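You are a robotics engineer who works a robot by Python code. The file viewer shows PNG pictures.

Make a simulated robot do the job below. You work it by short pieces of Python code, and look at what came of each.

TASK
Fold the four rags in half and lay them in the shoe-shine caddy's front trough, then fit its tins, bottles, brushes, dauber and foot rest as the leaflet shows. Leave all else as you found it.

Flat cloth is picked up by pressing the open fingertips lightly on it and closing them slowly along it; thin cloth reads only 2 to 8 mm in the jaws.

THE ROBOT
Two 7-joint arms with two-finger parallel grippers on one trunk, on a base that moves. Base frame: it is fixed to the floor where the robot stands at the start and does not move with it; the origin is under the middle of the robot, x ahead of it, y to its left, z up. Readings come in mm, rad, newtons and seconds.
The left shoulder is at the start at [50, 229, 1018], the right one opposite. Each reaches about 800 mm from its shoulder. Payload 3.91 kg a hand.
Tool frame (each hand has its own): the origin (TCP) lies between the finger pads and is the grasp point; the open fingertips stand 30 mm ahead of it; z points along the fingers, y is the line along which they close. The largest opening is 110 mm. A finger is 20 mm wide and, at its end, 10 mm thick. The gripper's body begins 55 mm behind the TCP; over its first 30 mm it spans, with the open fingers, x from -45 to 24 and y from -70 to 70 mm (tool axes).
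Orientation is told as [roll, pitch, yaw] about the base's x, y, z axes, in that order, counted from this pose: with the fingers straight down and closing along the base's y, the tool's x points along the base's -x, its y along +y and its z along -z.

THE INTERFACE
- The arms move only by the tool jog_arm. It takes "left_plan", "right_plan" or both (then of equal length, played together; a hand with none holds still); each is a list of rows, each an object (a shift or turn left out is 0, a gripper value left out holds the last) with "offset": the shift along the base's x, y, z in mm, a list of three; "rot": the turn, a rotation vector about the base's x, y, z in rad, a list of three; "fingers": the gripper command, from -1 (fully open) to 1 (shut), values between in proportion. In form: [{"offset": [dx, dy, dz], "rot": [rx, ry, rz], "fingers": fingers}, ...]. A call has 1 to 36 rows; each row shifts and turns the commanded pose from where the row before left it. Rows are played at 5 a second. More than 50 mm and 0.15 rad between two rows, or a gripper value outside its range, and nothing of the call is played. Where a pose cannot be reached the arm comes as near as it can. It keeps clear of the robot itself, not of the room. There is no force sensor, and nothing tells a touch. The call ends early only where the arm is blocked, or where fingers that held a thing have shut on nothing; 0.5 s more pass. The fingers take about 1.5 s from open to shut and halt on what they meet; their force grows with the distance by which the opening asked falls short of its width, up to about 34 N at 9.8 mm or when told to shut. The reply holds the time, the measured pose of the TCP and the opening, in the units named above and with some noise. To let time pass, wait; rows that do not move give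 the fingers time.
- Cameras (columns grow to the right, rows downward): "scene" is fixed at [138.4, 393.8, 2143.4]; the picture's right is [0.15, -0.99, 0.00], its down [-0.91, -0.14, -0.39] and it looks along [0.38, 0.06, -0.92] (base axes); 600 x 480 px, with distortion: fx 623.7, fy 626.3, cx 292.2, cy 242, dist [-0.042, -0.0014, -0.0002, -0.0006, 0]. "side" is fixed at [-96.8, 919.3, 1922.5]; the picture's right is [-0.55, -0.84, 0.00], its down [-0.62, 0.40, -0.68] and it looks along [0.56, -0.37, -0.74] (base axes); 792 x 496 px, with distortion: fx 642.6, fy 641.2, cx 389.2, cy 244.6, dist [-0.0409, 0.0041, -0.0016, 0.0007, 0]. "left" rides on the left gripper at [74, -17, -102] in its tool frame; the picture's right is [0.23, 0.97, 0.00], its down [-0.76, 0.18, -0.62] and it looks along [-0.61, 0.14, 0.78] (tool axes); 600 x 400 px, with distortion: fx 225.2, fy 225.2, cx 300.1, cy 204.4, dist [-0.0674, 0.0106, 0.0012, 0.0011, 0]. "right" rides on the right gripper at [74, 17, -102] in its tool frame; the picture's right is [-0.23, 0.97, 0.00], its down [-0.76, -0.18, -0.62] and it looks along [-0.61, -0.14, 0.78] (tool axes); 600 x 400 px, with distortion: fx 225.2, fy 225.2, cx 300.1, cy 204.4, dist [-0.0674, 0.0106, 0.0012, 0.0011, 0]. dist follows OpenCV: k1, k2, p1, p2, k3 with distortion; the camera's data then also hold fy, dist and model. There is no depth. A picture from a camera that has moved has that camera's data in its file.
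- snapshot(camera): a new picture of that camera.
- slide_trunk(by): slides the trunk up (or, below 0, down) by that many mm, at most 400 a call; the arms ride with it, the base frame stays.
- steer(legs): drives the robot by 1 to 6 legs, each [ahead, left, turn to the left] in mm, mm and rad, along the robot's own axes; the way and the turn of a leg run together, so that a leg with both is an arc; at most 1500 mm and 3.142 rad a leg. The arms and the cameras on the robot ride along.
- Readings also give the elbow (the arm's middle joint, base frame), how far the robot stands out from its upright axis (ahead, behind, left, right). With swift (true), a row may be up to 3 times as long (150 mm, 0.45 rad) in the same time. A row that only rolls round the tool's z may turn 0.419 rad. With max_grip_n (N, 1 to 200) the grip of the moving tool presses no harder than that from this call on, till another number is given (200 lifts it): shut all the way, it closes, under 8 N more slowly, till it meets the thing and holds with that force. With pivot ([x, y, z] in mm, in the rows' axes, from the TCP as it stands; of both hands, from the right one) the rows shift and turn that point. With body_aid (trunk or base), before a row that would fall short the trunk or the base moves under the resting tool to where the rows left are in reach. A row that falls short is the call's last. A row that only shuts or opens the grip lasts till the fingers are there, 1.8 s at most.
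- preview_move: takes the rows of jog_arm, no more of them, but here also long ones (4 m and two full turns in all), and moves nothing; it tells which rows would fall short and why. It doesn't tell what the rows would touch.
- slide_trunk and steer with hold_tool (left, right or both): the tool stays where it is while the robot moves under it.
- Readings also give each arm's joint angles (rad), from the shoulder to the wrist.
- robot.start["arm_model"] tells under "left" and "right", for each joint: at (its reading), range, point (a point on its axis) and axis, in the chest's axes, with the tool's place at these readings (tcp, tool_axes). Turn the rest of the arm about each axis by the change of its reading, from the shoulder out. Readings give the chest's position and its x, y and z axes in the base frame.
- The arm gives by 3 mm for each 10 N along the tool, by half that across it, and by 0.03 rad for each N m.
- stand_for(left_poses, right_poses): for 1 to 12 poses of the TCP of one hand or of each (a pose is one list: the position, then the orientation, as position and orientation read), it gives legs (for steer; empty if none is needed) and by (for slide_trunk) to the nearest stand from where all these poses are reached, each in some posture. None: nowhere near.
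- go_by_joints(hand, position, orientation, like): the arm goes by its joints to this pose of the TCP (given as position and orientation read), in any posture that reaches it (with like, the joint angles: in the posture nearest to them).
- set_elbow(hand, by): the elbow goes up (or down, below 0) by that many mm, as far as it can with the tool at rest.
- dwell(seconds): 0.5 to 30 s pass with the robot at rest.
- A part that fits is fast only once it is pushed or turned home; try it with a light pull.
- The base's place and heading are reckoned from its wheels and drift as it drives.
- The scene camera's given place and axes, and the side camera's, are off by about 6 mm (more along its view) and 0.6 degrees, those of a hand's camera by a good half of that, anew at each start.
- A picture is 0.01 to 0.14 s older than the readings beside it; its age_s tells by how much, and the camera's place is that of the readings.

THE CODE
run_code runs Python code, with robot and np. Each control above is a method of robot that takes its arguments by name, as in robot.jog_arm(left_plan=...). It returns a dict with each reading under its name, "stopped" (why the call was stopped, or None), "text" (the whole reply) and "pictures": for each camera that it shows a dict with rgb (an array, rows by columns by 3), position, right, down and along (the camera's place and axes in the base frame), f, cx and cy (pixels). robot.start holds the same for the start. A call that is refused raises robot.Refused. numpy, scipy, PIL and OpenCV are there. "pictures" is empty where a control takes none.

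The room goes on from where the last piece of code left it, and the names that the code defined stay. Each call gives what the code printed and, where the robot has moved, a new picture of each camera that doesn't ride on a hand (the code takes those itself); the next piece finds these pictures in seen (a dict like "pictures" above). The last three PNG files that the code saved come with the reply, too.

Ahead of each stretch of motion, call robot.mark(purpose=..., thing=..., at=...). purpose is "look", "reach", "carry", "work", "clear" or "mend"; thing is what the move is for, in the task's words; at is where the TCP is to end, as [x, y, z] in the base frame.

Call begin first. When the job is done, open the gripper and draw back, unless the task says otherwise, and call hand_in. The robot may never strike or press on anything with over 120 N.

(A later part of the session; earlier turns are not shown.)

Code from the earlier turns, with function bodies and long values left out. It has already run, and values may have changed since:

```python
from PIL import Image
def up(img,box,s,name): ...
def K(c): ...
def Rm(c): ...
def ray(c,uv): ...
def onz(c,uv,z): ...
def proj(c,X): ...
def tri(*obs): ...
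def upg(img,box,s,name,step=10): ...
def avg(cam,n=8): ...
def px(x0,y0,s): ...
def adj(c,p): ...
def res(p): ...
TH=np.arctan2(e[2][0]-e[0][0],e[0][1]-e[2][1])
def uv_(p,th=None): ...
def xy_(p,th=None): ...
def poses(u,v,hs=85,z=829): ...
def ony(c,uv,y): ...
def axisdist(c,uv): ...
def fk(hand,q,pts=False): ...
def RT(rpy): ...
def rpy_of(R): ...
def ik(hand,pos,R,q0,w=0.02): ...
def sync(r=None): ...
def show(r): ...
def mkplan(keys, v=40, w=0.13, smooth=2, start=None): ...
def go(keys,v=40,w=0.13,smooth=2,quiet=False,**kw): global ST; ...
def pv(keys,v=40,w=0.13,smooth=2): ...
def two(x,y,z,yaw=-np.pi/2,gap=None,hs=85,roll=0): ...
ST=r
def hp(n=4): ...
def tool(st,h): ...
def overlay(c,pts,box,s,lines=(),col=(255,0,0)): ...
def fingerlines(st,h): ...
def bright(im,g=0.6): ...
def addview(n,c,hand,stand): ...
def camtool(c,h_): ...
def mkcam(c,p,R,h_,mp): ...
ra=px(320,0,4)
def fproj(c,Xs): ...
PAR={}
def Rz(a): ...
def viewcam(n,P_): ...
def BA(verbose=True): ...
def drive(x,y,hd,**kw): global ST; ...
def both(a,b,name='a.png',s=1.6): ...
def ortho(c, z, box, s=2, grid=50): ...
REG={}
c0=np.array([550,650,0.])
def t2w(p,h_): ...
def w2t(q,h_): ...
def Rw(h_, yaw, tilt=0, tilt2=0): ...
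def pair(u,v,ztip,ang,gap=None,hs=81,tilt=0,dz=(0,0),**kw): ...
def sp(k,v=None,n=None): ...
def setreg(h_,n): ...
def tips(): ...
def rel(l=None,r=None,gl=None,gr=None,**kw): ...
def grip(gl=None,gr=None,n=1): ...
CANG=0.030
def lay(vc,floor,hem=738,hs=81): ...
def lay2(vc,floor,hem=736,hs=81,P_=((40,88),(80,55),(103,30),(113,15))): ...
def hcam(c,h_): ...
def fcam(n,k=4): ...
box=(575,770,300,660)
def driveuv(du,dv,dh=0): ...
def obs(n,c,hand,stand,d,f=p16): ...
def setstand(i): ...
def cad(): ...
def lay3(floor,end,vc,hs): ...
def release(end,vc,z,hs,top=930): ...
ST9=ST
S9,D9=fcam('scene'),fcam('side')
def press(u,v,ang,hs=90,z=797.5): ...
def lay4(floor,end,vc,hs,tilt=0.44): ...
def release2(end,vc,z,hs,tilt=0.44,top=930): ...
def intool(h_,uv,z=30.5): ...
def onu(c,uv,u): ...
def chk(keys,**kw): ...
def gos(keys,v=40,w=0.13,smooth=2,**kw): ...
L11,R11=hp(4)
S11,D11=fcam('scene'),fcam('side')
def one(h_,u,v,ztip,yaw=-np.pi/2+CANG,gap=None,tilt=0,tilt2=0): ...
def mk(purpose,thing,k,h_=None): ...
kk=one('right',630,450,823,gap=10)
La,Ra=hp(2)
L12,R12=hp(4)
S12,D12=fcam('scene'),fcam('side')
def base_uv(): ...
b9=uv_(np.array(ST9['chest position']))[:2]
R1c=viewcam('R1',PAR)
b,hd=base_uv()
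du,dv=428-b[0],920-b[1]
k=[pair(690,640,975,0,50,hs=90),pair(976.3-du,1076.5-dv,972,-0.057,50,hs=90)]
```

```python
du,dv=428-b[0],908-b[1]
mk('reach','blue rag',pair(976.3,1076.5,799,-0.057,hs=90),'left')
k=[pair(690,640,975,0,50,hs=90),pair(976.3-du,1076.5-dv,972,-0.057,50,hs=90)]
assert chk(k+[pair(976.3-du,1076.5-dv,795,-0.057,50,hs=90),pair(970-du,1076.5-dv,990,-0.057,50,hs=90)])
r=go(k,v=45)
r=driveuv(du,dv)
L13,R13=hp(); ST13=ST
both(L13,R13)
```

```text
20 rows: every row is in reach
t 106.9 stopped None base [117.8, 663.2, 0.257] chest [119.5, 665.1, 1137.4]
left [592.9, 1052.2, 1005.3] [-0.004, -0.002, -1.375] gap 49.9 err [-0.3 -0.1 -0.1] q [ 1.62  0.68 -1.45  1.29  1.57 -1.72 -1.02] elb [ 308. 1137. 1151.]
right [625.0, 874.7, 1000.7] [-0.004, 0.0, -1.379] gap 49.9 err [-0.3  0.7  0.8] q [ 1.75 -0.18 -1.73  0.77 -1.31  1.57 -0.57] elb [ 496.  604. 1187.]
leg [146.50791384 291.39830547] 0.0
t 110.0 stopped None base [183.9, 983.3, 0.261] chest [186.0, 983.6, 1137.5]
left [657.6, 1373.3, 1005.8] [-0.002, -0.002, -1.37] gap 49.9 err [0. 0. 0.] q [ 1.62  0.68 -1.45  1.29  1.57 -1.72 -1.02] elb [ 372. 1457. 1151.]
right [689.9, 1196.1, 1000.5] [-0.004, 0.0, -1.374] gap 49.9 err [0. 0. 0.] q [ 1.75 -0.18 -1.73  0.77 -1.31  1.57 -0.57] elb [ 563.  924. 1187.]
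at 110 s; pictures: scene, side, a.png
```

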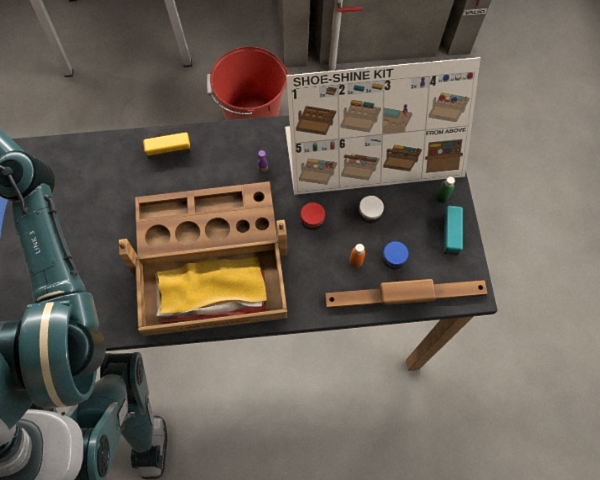

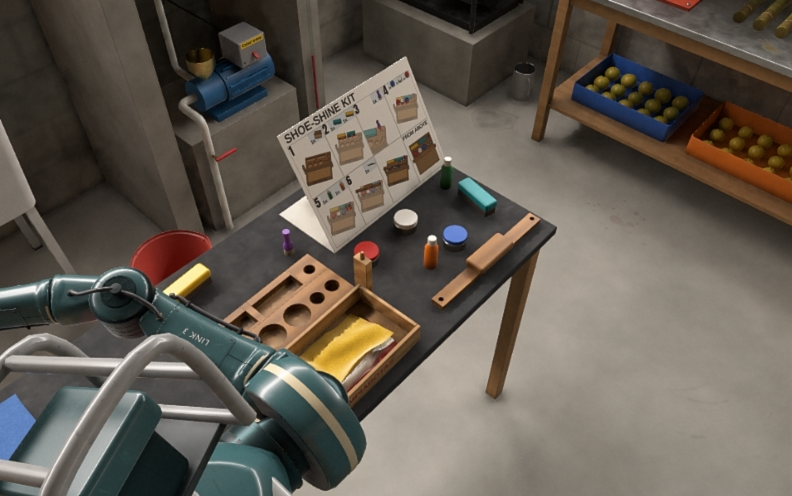

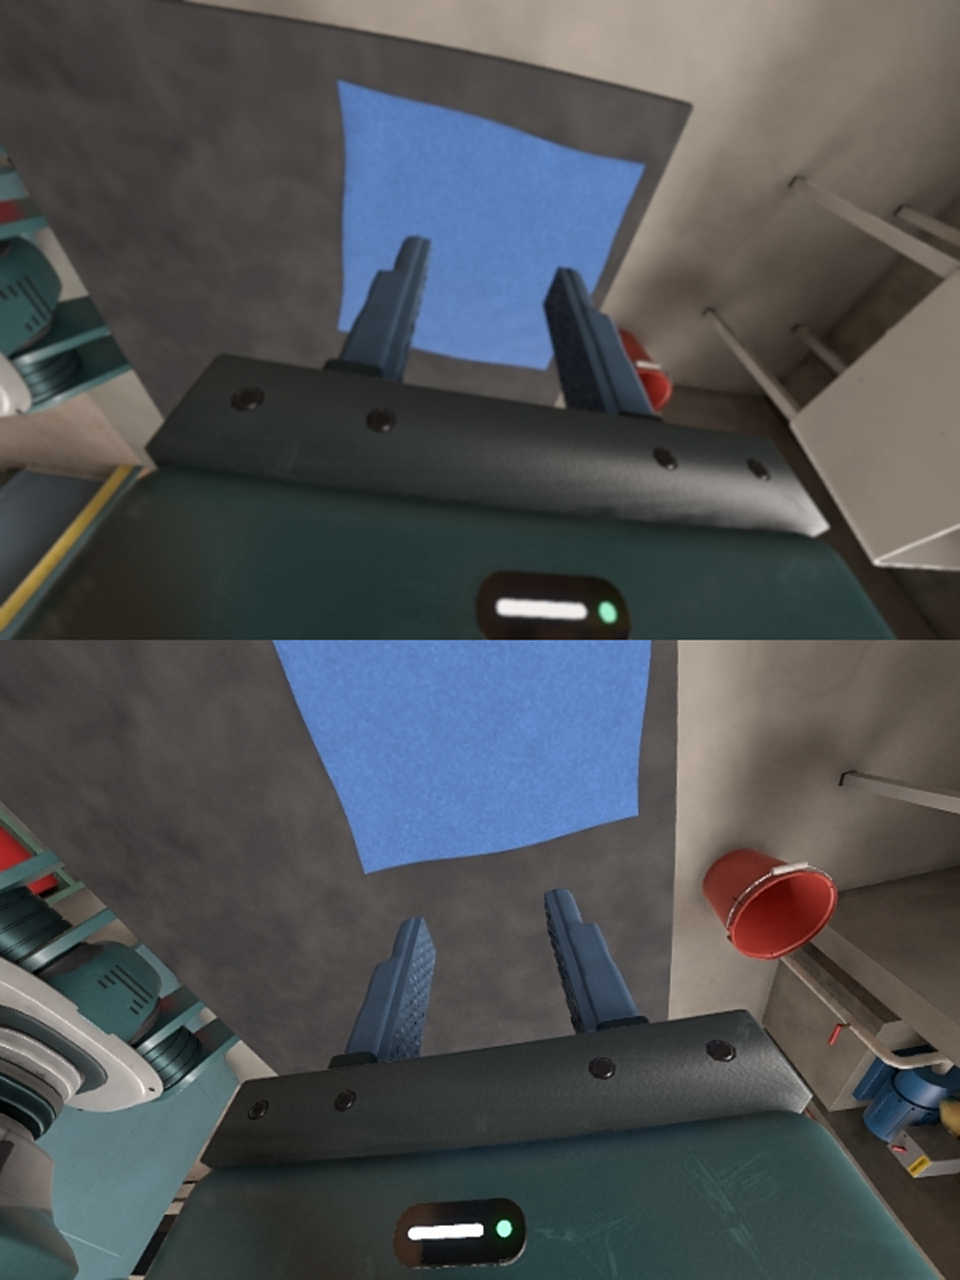

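```python
obs('L13',L13,'left',6,dict(b_nl=(338,80),b_fl=(645,164),b_fr=(546,370),b_nr=(338,330),tab_fl=(692,105)))
obs('R13',R13,'right',6,dict(b_nr=(365,233),b_fr=(638,175)))
BA(False)
setreg('left','L13');setreg('right','R13');tips(); print(PAR['st6'],base_uv())
B={k:uv_(PAR['X'+k]) for k in ['b_nl','b_fl','b_fr','b_nr']}; cB=np.mean(list(B.values()),0); ml=(B['b_nl']+B['b_fl'])/2;mr=(B['b_nr']+B['b_fr'])/2
angB=-np.arctan2(ml[0]-mr[0],ml[1]-mr[1]); print(cB,angB)
uB,vB=cB[0]+2,cB[1]-3
e=press(uB,vB,angB,z=797)
Lb,Rb=hp(2)
if min(e)>1.3 and max(e)<5:
    mk('work','blue rag (pinch the midline and lift to fold it in half)',pair(960,1070,985,angB,hs=90),'left')
    r=go([grip(14,14,6),grip(7,7),grip(0,0)],smooth=0)
La,Ra=hp(2); both(La,Ra,'b.png',1.3)
```

```text
left tip [ 978.  1167.7  973.3]
right tip [967.3 989.4 972.6]
[ 3.98323859 -0.98602471  0.00043747] (array([425.74954132, 905.53453211]), np.float64(0.01281764677294997))
[ 972.99506213 1080.24576711  799.1704577 ] -0.05295011928793314
t 112.3 stopped None base [183.9, 983.4, 0.261] chest [185.4, 983.7, 1137.4]
left [659.5, 1373.7, 833.2] [0.004, 0.0, -1.37] gap 49.9 err [0.1 0.6 3.7] q [ 1.33  0.65 -1.54  1.23  1.42 -1.4  -1.05] elb [ 373. 1449. 1076.]
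right [693.4, 1195.0, 827.9] [0.004, 0.0, -1.375] gap 49.9 err [0.3 0.2 3. ] q [ 1.44 -0.23 -1.87  0.65 -1.44  1.31 -0.62] elb [ 555.  939. 1092.]
left tip [ 980.1 1167.6  800.7]
right tip [970.6 987.5 800. ]
t 120.7 stopped None base [184.0, 983.4, 0.261] chest [185.5, 983.8, 1137.1]
left [660.5, 1373.1, 832.8] [0.007, 0.002, -1.377] gap 3.1 err [ 1.1 -0.   3.3] q [ 1.33  0.65 -1.53  1.23  1.42 -1.4  -1.05] elb [ 374. 1448. 1076.]
right [692.8, 1195.4, 828.0] [0.0, 0.005, -1.374] gap 3.1 err [-0.3  0.6  3.1] q [ 1.44 -0.23 -1.86  0.65 -1.44  1.31 -0.62] elb [ 555.  939. 1092.]
at 121 s; pictures: scene, side, b.png
```

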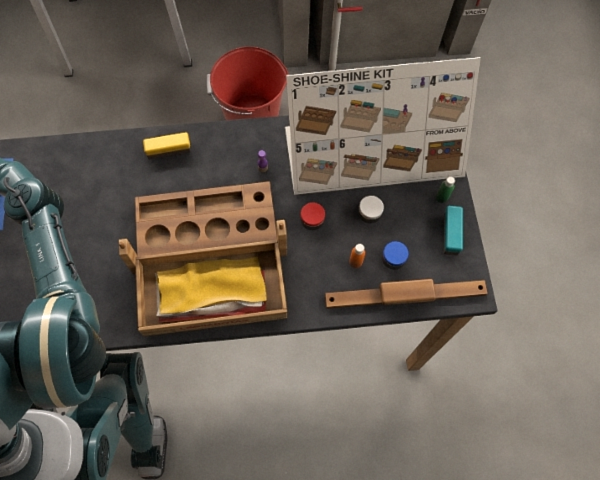

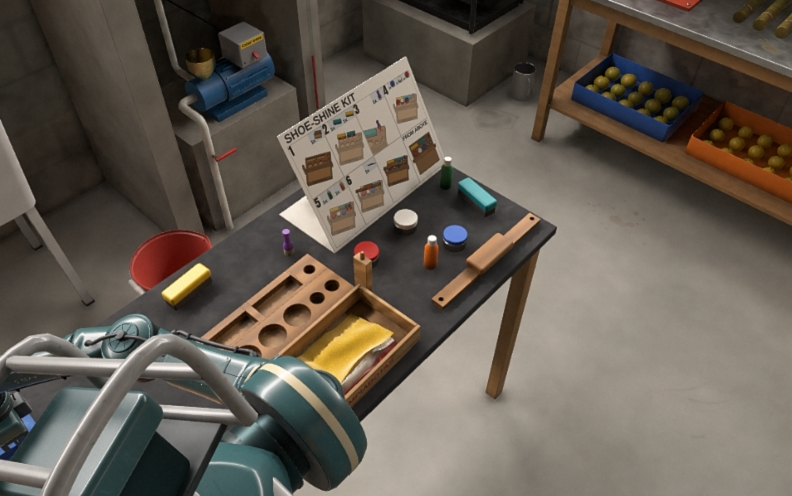

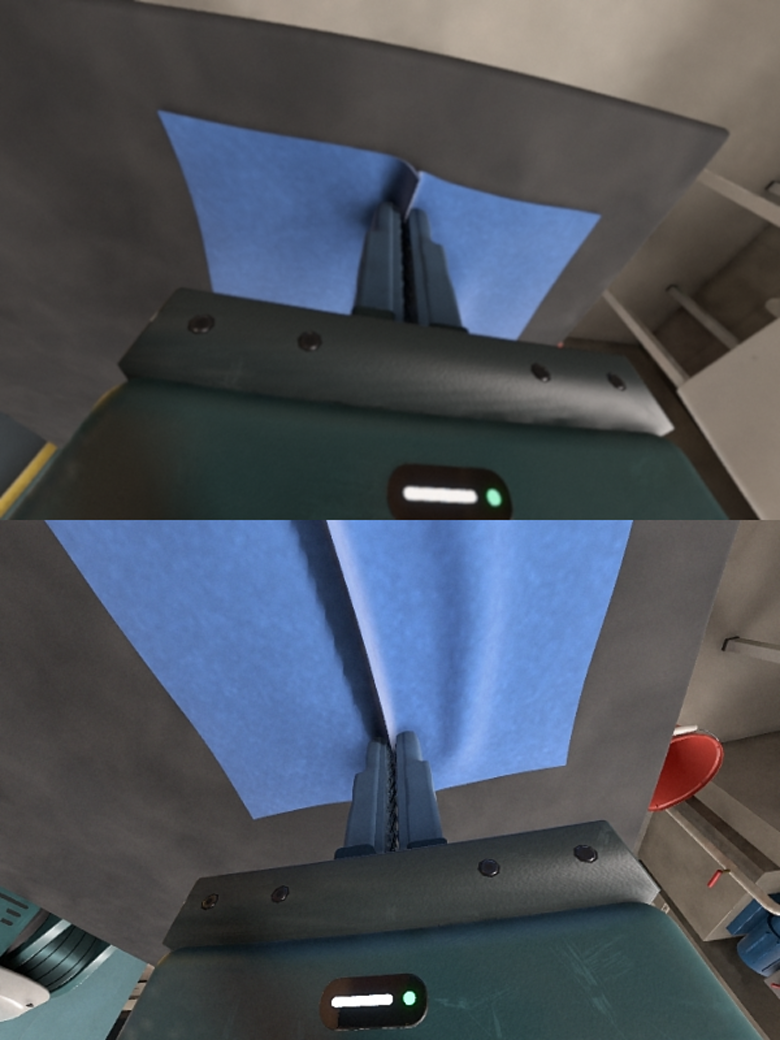

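```python
k=[sp(pair(uB,vB,830,angB,hs=89),15),sp(pair(uB-3,vB,925,angB,hs=89),30),sp(pair(uB-40,vB-3,985,-0.03,hs=89),30),sp(pair(810,1060,990,CANG,hs=89),35)]
r=gos(k)
La,Ra=hp(2); both(La,Ra,'a.png',1.3)
```

```text
16 rows: every row is in reach
t 124.4 stopped None base [184.0, 983.4, 0.261] chest [186.4, 983.8, 1137.4]
left [496.5, 1313.6, 1021.7] [0.0, 0.0, -1.293] gap 2.7 err [-0.2  0.4 -0.8] q [ 1.62  1.03 -1.37  2.08  1.71 -1.77 -0.49] elb [ 278. 1511. 1150.]
right [544.8, 1140.5, 1017.2] [0.002, 0.002, -1.295] gap 2.7 err [ 0.4  0.2 -0.7] q [ 1.87  0.1  -1.67  1.63 -1.28  1.48 -0.08] elb [ 584.  843. 1227.]
at 125 s; pictures: scene, side, a.png
```

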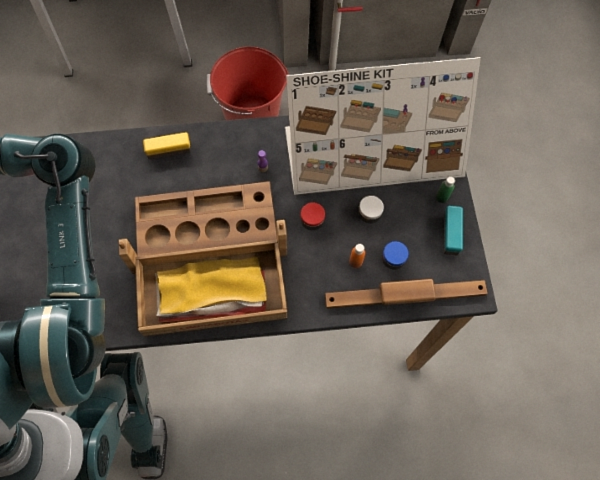

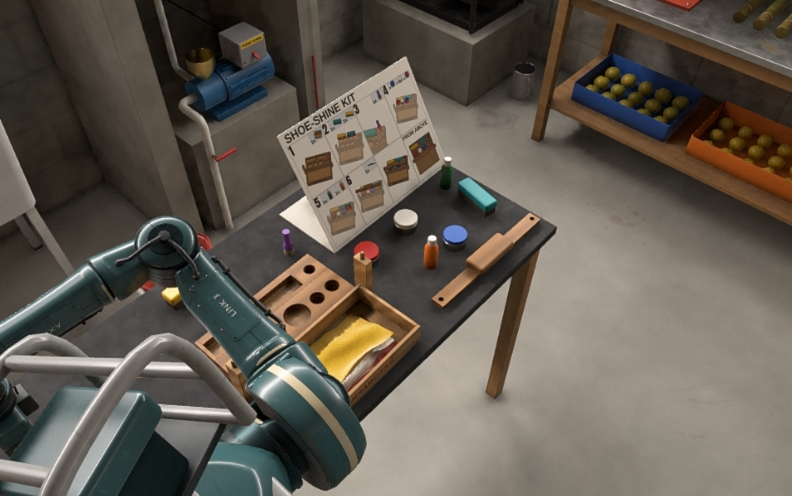

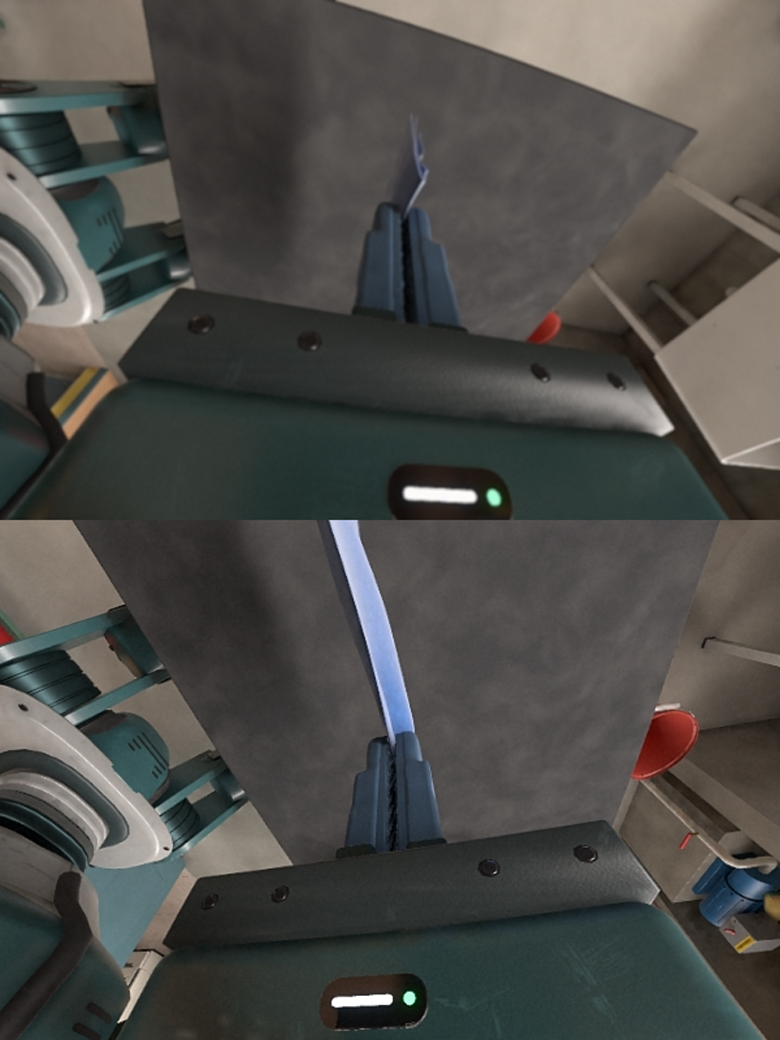

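```python
mk('carry','blue rag to the front trough',pair(727,476,842,CANG,hs=89),'left')
r=driveuv(-141,-315)
k=[pair(625,540,988,CANG,hs=89),sp(pair(604,477,980,CANG,hs=89),30)]
r=gos(k)
L14,R14=hp(6); ST14=ST; both(L14,R14)
```

```text
leg [-144.88885136 -313.23029986] 0.0
t 128.8 stopped None base [126.9, 642.3, 0.261] chest [126.6, 642.8, 1137.3]
left [439.0, 970.6, 1022.0] [-0.002, 0.0, -1.297] gap 2.7 err [0. 0. 0.] q [ 1.62  1.03 -1.37  2.08  1.71 -1.77 -0.49] elb [ 221. 1169. 1150.]
right [485.9, 797.9, 1017.3] [0.002, 0.001, -1.298] gap 2.7 err [0. 0. 0.] q [ 1.87  0.1  -1.67  1.63 -1.28  1.48 -0.08] elb [ 524.  500. 1227.]
11 rows: every row is in reach
t 131.5 stopped None base [126.9, 642.1, 0.261] chest [126.6, 642.9, 1136.9]
left [439.6, 695.7, 1012.1] [0.003, -0.002, -1.288] gap 2.7 err [-0.6 -1.7 -0.4] q [ 1.66  0.18 -1.44  1.95  1.71 -1.68  0.23] elb [ 403.  992. 1167.]
right [488.3, 524.8, 1007.3] [-0.004, 0.002, -1.297] gap 2.7 err [ 0.4  0.2 -0.6] q [ 1.92  1.05 -1.71  2.33 -1.33  1.57 -0.32] elb [ 457.  225. 1192.]
at 132 s; pictures: scene, side, a.png
```

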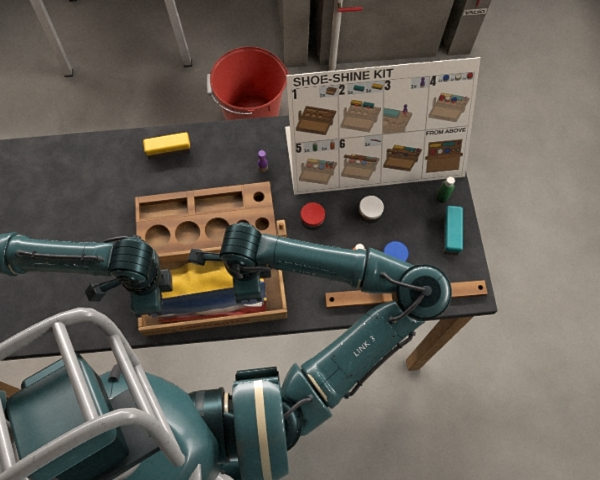

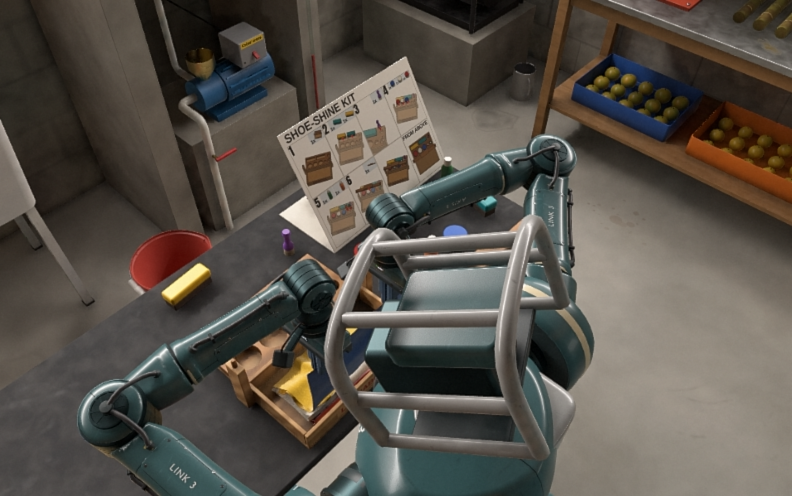

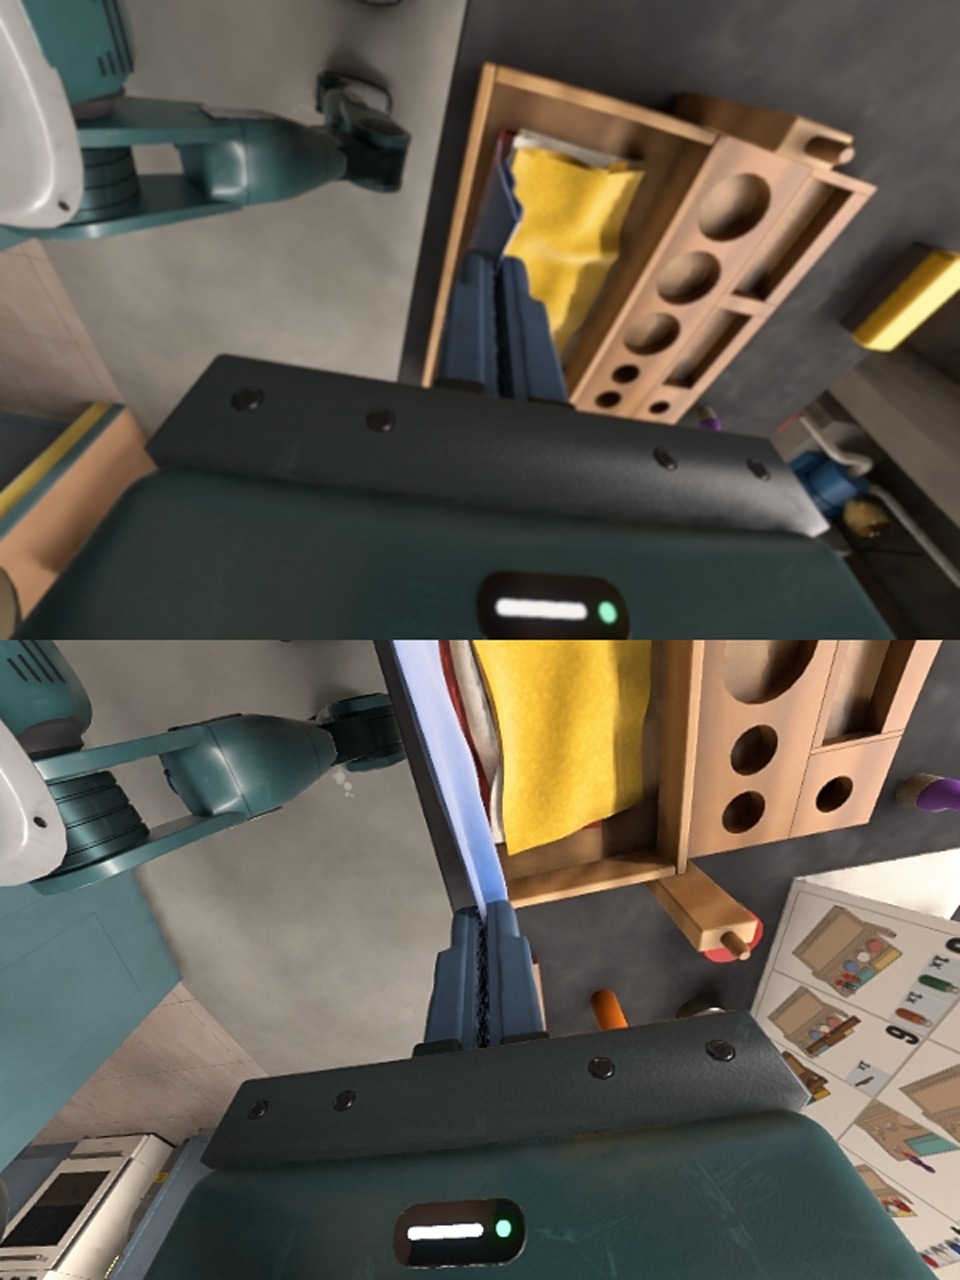

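```python
obs('L14',L14,'left',7,dict(h_t1=(735,206),h_t2=(689,276),h_t3=(653,332),h_b1=(626,373),h_b2=(609,399),h_daub=(660,407),cad_bl=(877,187),cad_fl=(484,63),pegL=(848,155)))
obs('R14',R14,'right',7,dict(h_b1=(754,110),h_b2=(743,172),h_daub=(834,154),cad_br=(870,183),pegR=(744,314)))
BA(False)
setstand(7); tips(); print(PAR['st7'],PAR['eL14'][:3],PAR['eR14'][:3]); m=cad()
o=m[0]-587.5
P_=((618,966,0),(631,946,-0.02),(667,909,-0.10),(699,879,-0.18),(720,861,-0.24),(731,853,-0.26))
k=[sp(pair(u+o,m[1]+2+(u-670)*-CANG,z,CANG,hs=89,tilt=t),17) for u,z,t in P_]
r=gos(k); tips()
La,Ra=hp(2); both(La,Ra)
```

```text
left tip [603.3 564.8 979.6]
right tip [608.9 388.7 979.4]
[ 6.45934403 -0.41299328 -0.00492902] [-0.70077553  1.13844548 -0.41415378] [ 0.7141712  -1.13936266  0.9945013 ]
front outer mid [587.3 473.6 845.2]
16 rows: every row is in reach
t 135.9 stopped None base [126.9, 642.1, 0.261] chest [126.5, 642.8, 1137.4]
left [568.3, 727.3, 883.5] [-0.262, -0.004, -1.286] gap 2.7 err [-0.2  0.2 -1. ] q [ 1.41  0.08 -1.57  1.23  1.67 -1.61 -0.4 ] elb [ 411.  961. 1089.]
right [617.2, 555.0, 879.7] [-0.264, 0.0, -1.286] gap 2.7 err [ 0.1  0.6 -0.2] q [ 1.59  0.72 -1.84  1.58 -1.36  1.5  -0.76] elb [ 521.  315. 1137.]
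left tip [727.9 562.8 852. ]
right tip [733.6 385.3 852.9]
at 136 s; pictures: scene, side, a.png
```

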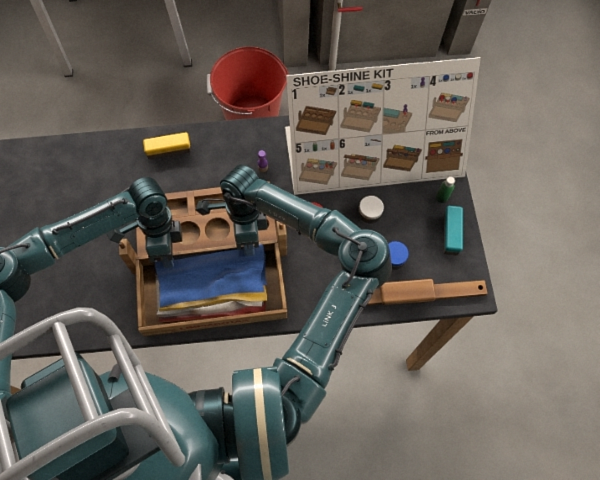

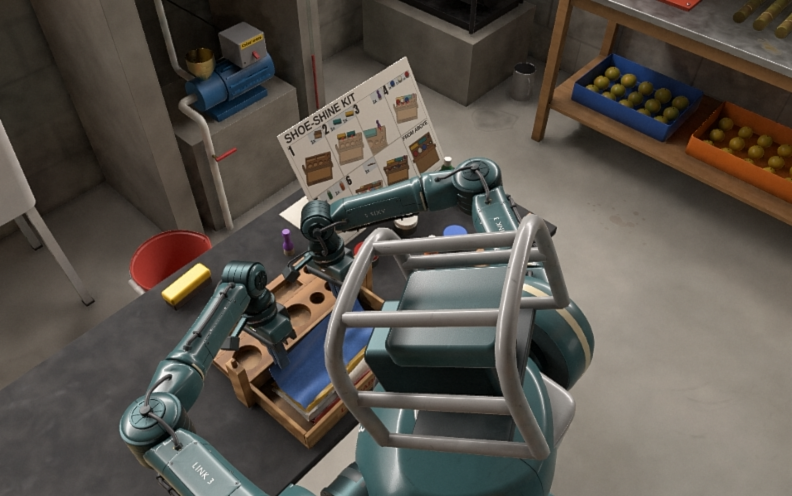

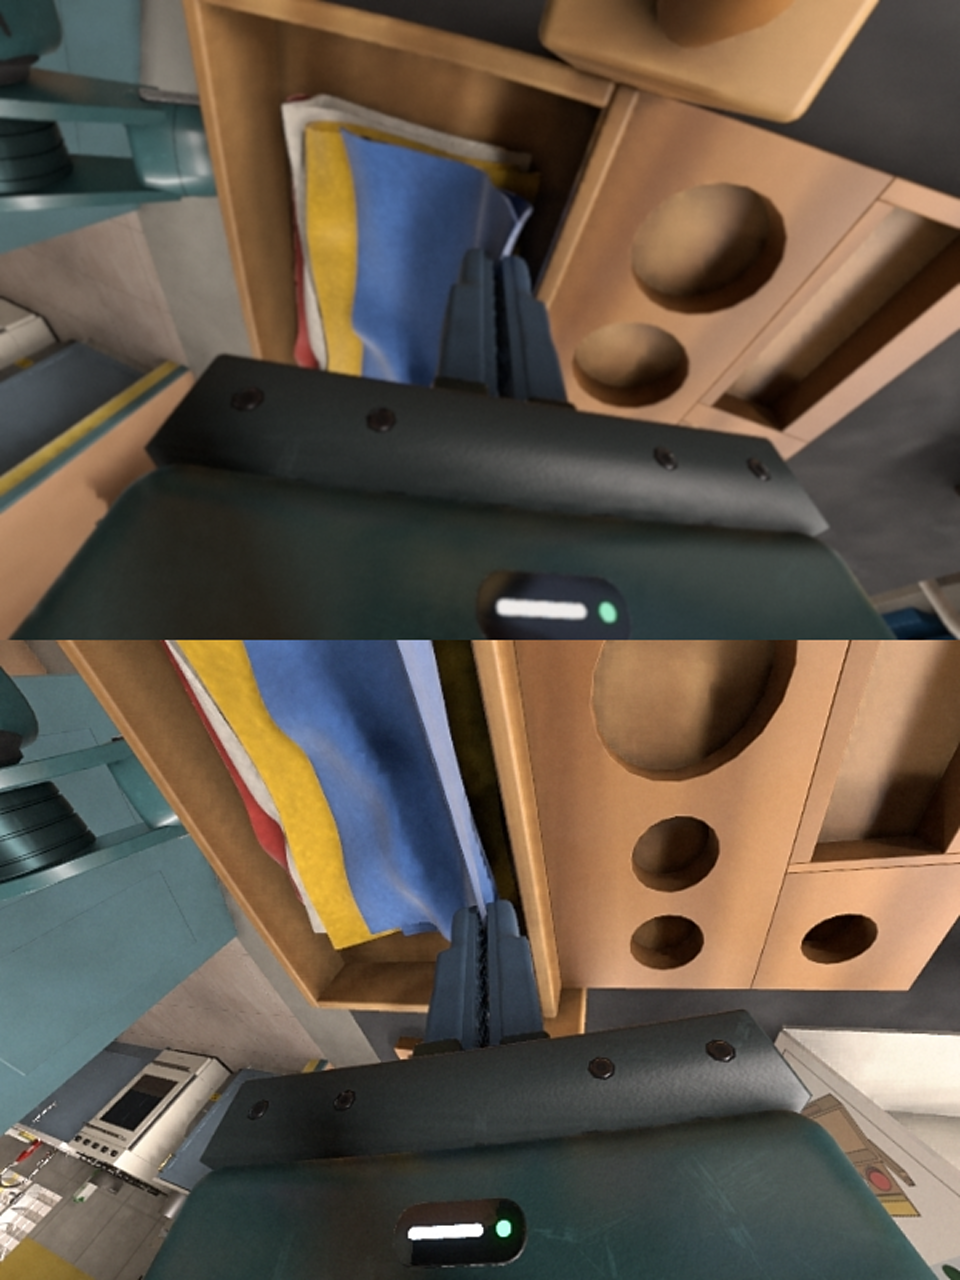

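```python
La,Ra=hp(6)
up(bright(Ra['rgb'],0.75),(140,0,340,215),5,'a.png')
up(bright(La['rgb'],0.75),(165,45,355,245),5,'b.png')
Image.fromarray(np.vstack([ortho(c,836,box,2.5) for c in (hcam(La,'left'),hcam(Ra,'right'),fcam('scene'))])).save('c.png')
```

```text
at 136 s; pictures: a.png, b.png, c.png
```

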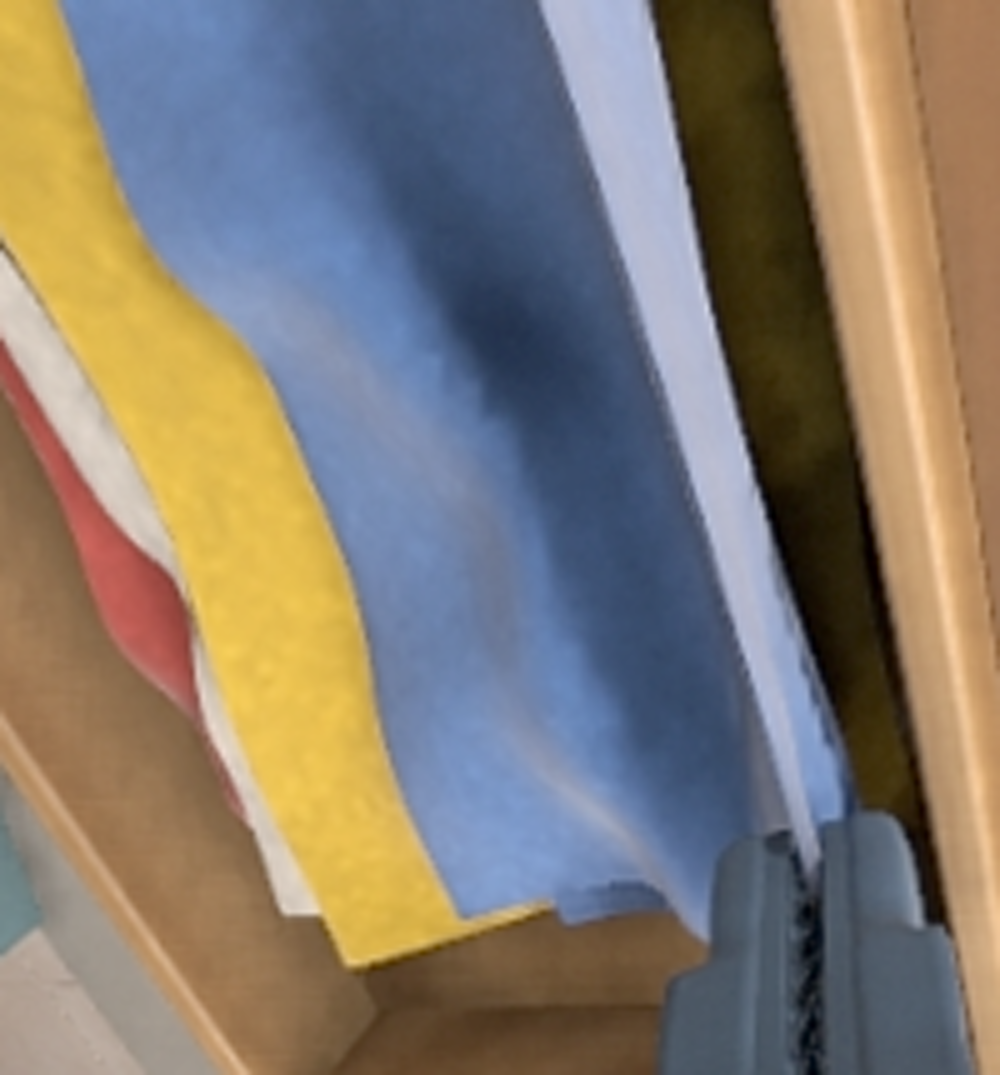

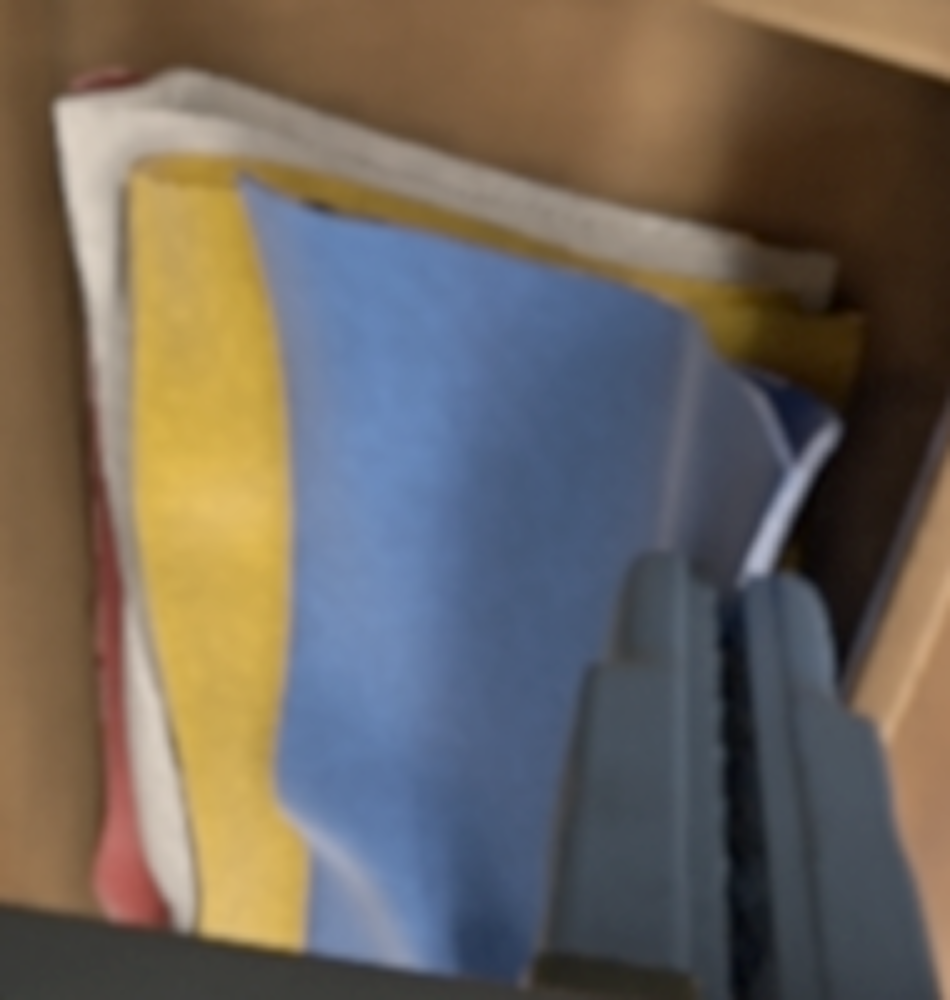

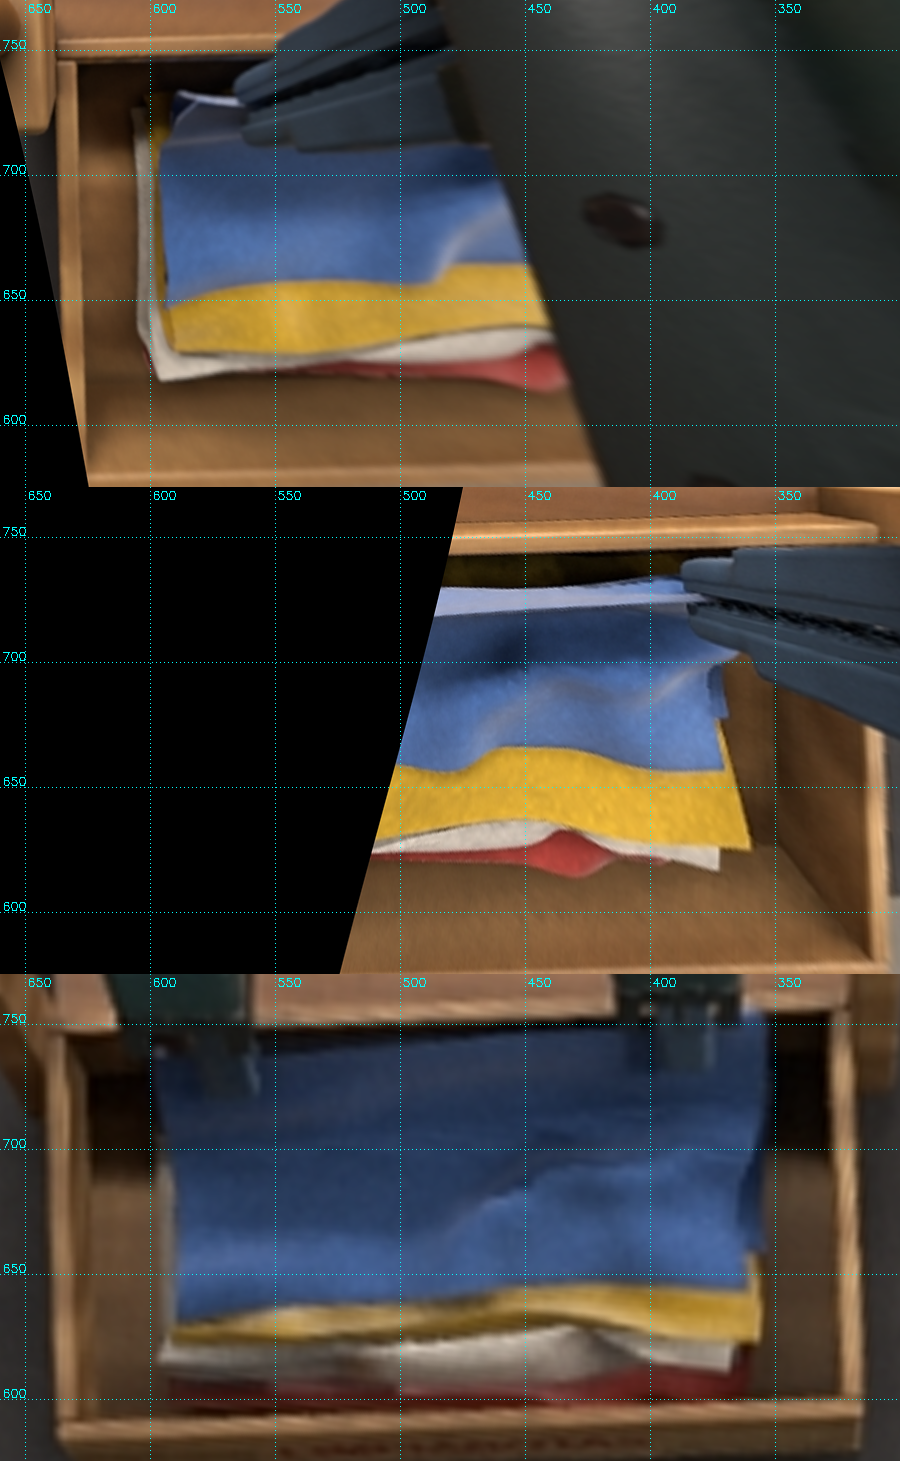

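```python
def seq(P_,hs=89,v=17): return [sp(pair(u+o,m[1]+2+(u-670)*-CANG,z,CANG,hs=hs,tilt=t),v) for u,z,t in P_]
k1=seq(((700,890,-0.18),(655,935,-0.07),(620,955,0)),v=25)
mk('mend','blue rag (lay it again, flat)',seq(((724,847,-0.26),))[0],'left')
r=gos(k1)
La,Ra=hp(4); both(La,Ra)
Sx=fcam('scene');Dx=fcam('side')
upg(Sx['rgb'],(130,240,300,340),6,'b.png');upg(Dx['rgb'],(240,310,380,450),7,'c.png')
```

```text
10 rows: every row is in reach
t 138.3 stopped None base [126.9, 642.1, 0.261] chest [126.6, 642.6, 1137.2]
left [452.9, 699.8, 987.1] [-0.002, -0.002, -1.288] gap 2.7 err [ 0.1 -0.5 -0.4] q [ 1.62  0.2  -1.48  1.92  1.65 -1.64  0.18] elb [ 403.  996. 1153.]
right [501.5, 528.0, 982.9] [0.002, 0.0, -1.288] gap 2.7 err [0.1 0.3 0. ] q [ 1.88  1.03 -1.77  2.3  -1.42  1.52 -0.34] elb [ 463.  230. 1186.]
at 140 s; pictures: scene, side, a.png, b.png, c.png
```

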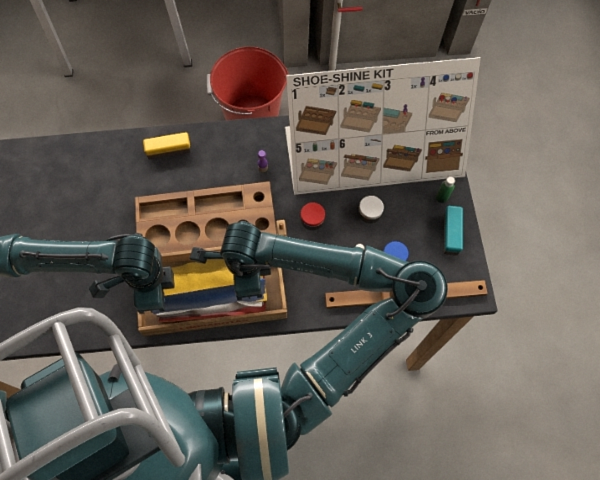

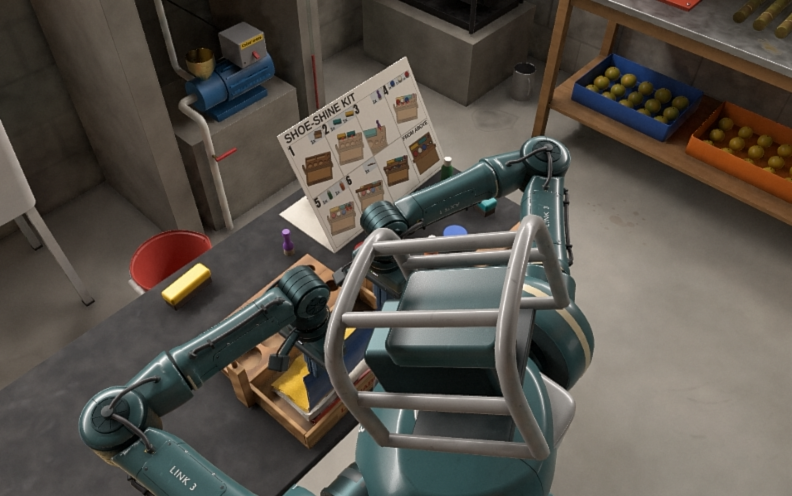

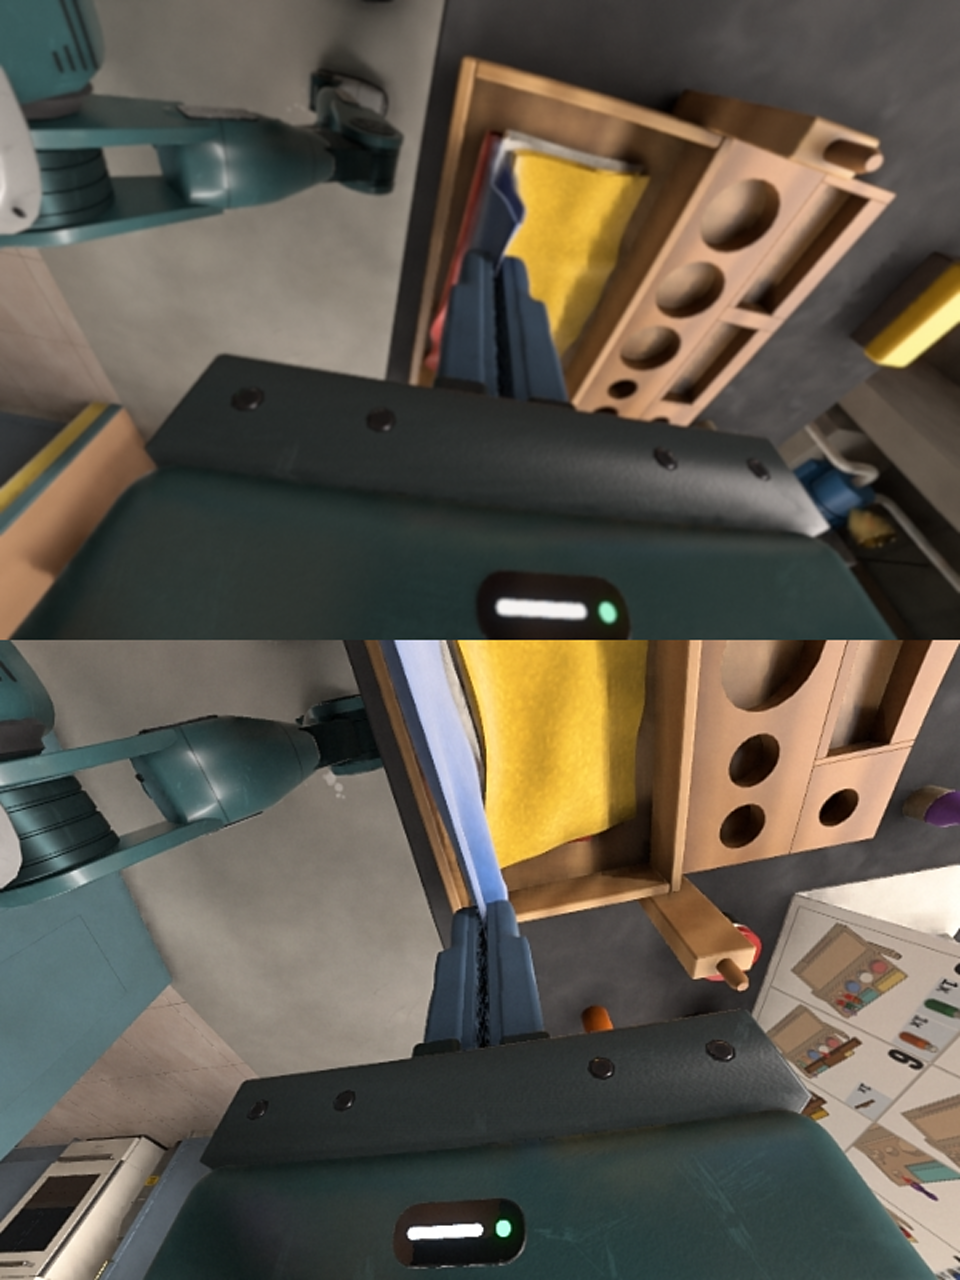

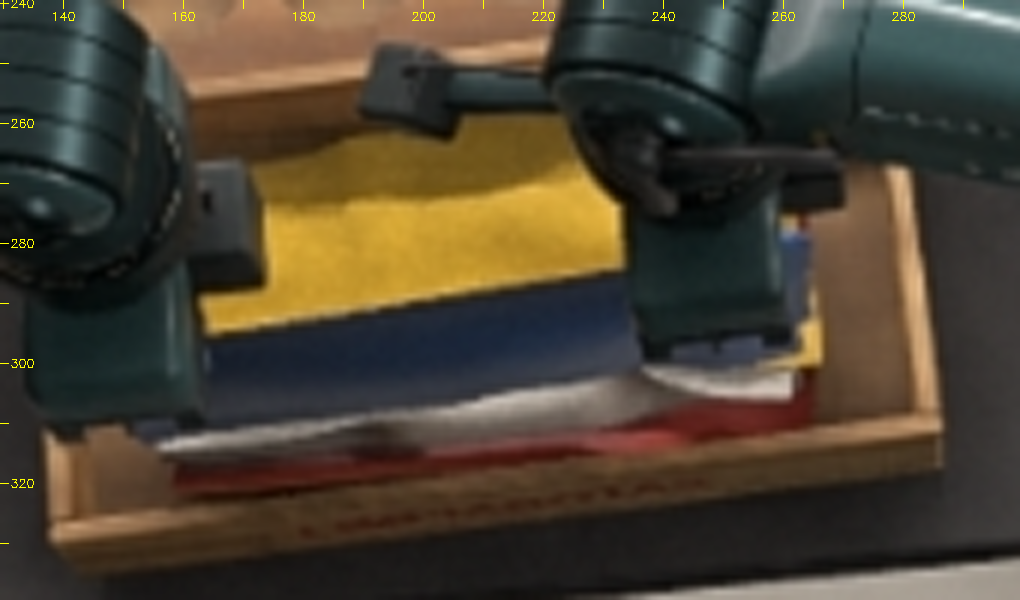

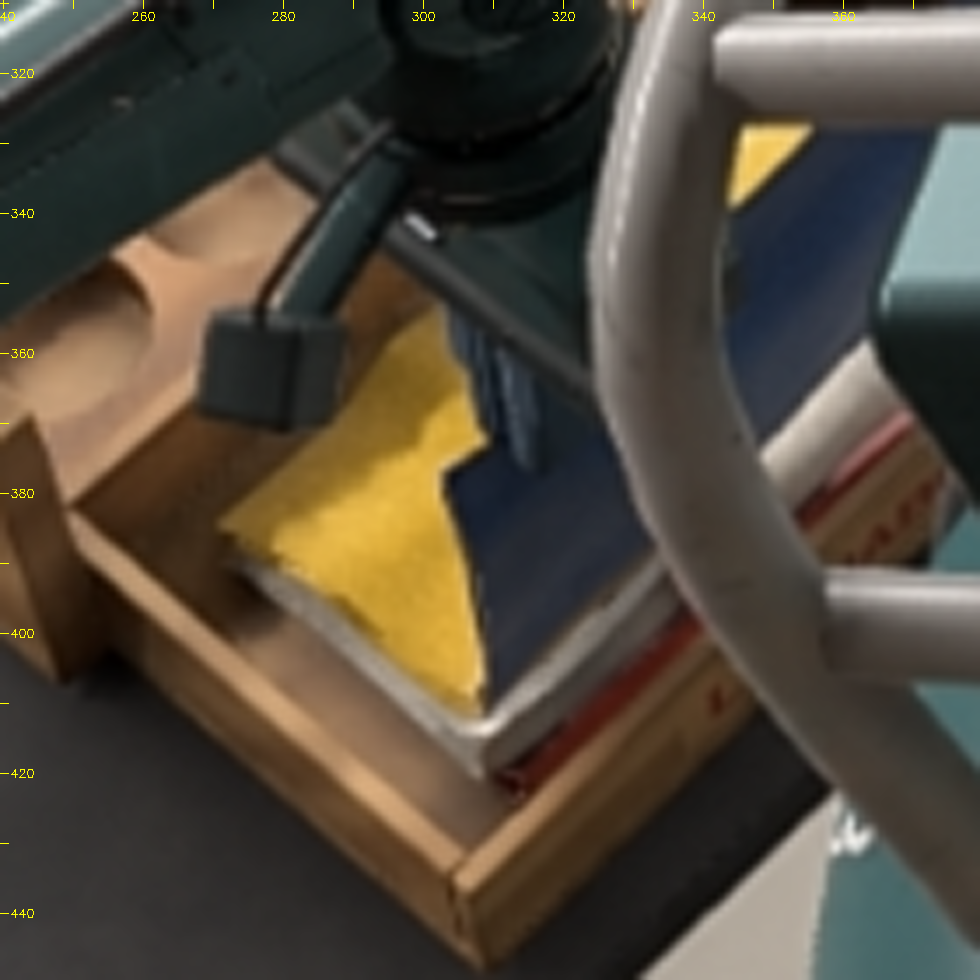

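```python
print(onu(Dx,px(240,310,7)(488,712),617),onu(Sx,px(130,240,6)(450,405),620),onu(Sx,px(130,240,6)(775,365),624))
k=seq(((625,938,0),(637,922,-0.03),(663,897,-0.10),(692,871,-0.18),(714,854,-0.24),(724,847,-0.26)),v=15)
r=gos(k); tips()
La,Ra=hp(6)
up(bright(Ra['rgb'],0.75),(140,0,340,215),5,'a.png')
up(bright(La['rgb'],0.75),(165,45,355,245),5,'b.png')
Image.fromarray(np.vstack([ortho(c,830,box,2.5) for c in (hcam(La,'left'),hcam(Ra,'right'),fcam('scene'))])).save('c.png')
```

```text
[617.  594.3 841.8] [620.  491.6 837.6] [624.  373.3 835.7]
15 rows: every row is in reach
t 143.0 stopped None base [126.9, 642.1, 0.261] chest [126.6, 642.8, 1136.8]
left [561.4, 725.8, 877.6] [-0.258, -0.002, -1.285] gap 2.7 err [-0.2  0.3 -0.9] q [ 1.4   0.09 -1.58  1.26  1.66 -1.59 -0.38] elb [ 410.  965. 1086.]
right [610.8, 553.3, 873.3] [-0.258, 0.006, -1.292] gap 2.7 err [ 0.5  0.4 -0.6] q [ 1.6   0.73 -1.87  1.61 -1.36  1.46 -0.75] elb [ 519.  312. 1139.]
left tip [721.  563.2 846.1]
right tip [727.1 385.5 846.4]
at 143 s; pictures: scene, side, a.png, b.png, c.png
```

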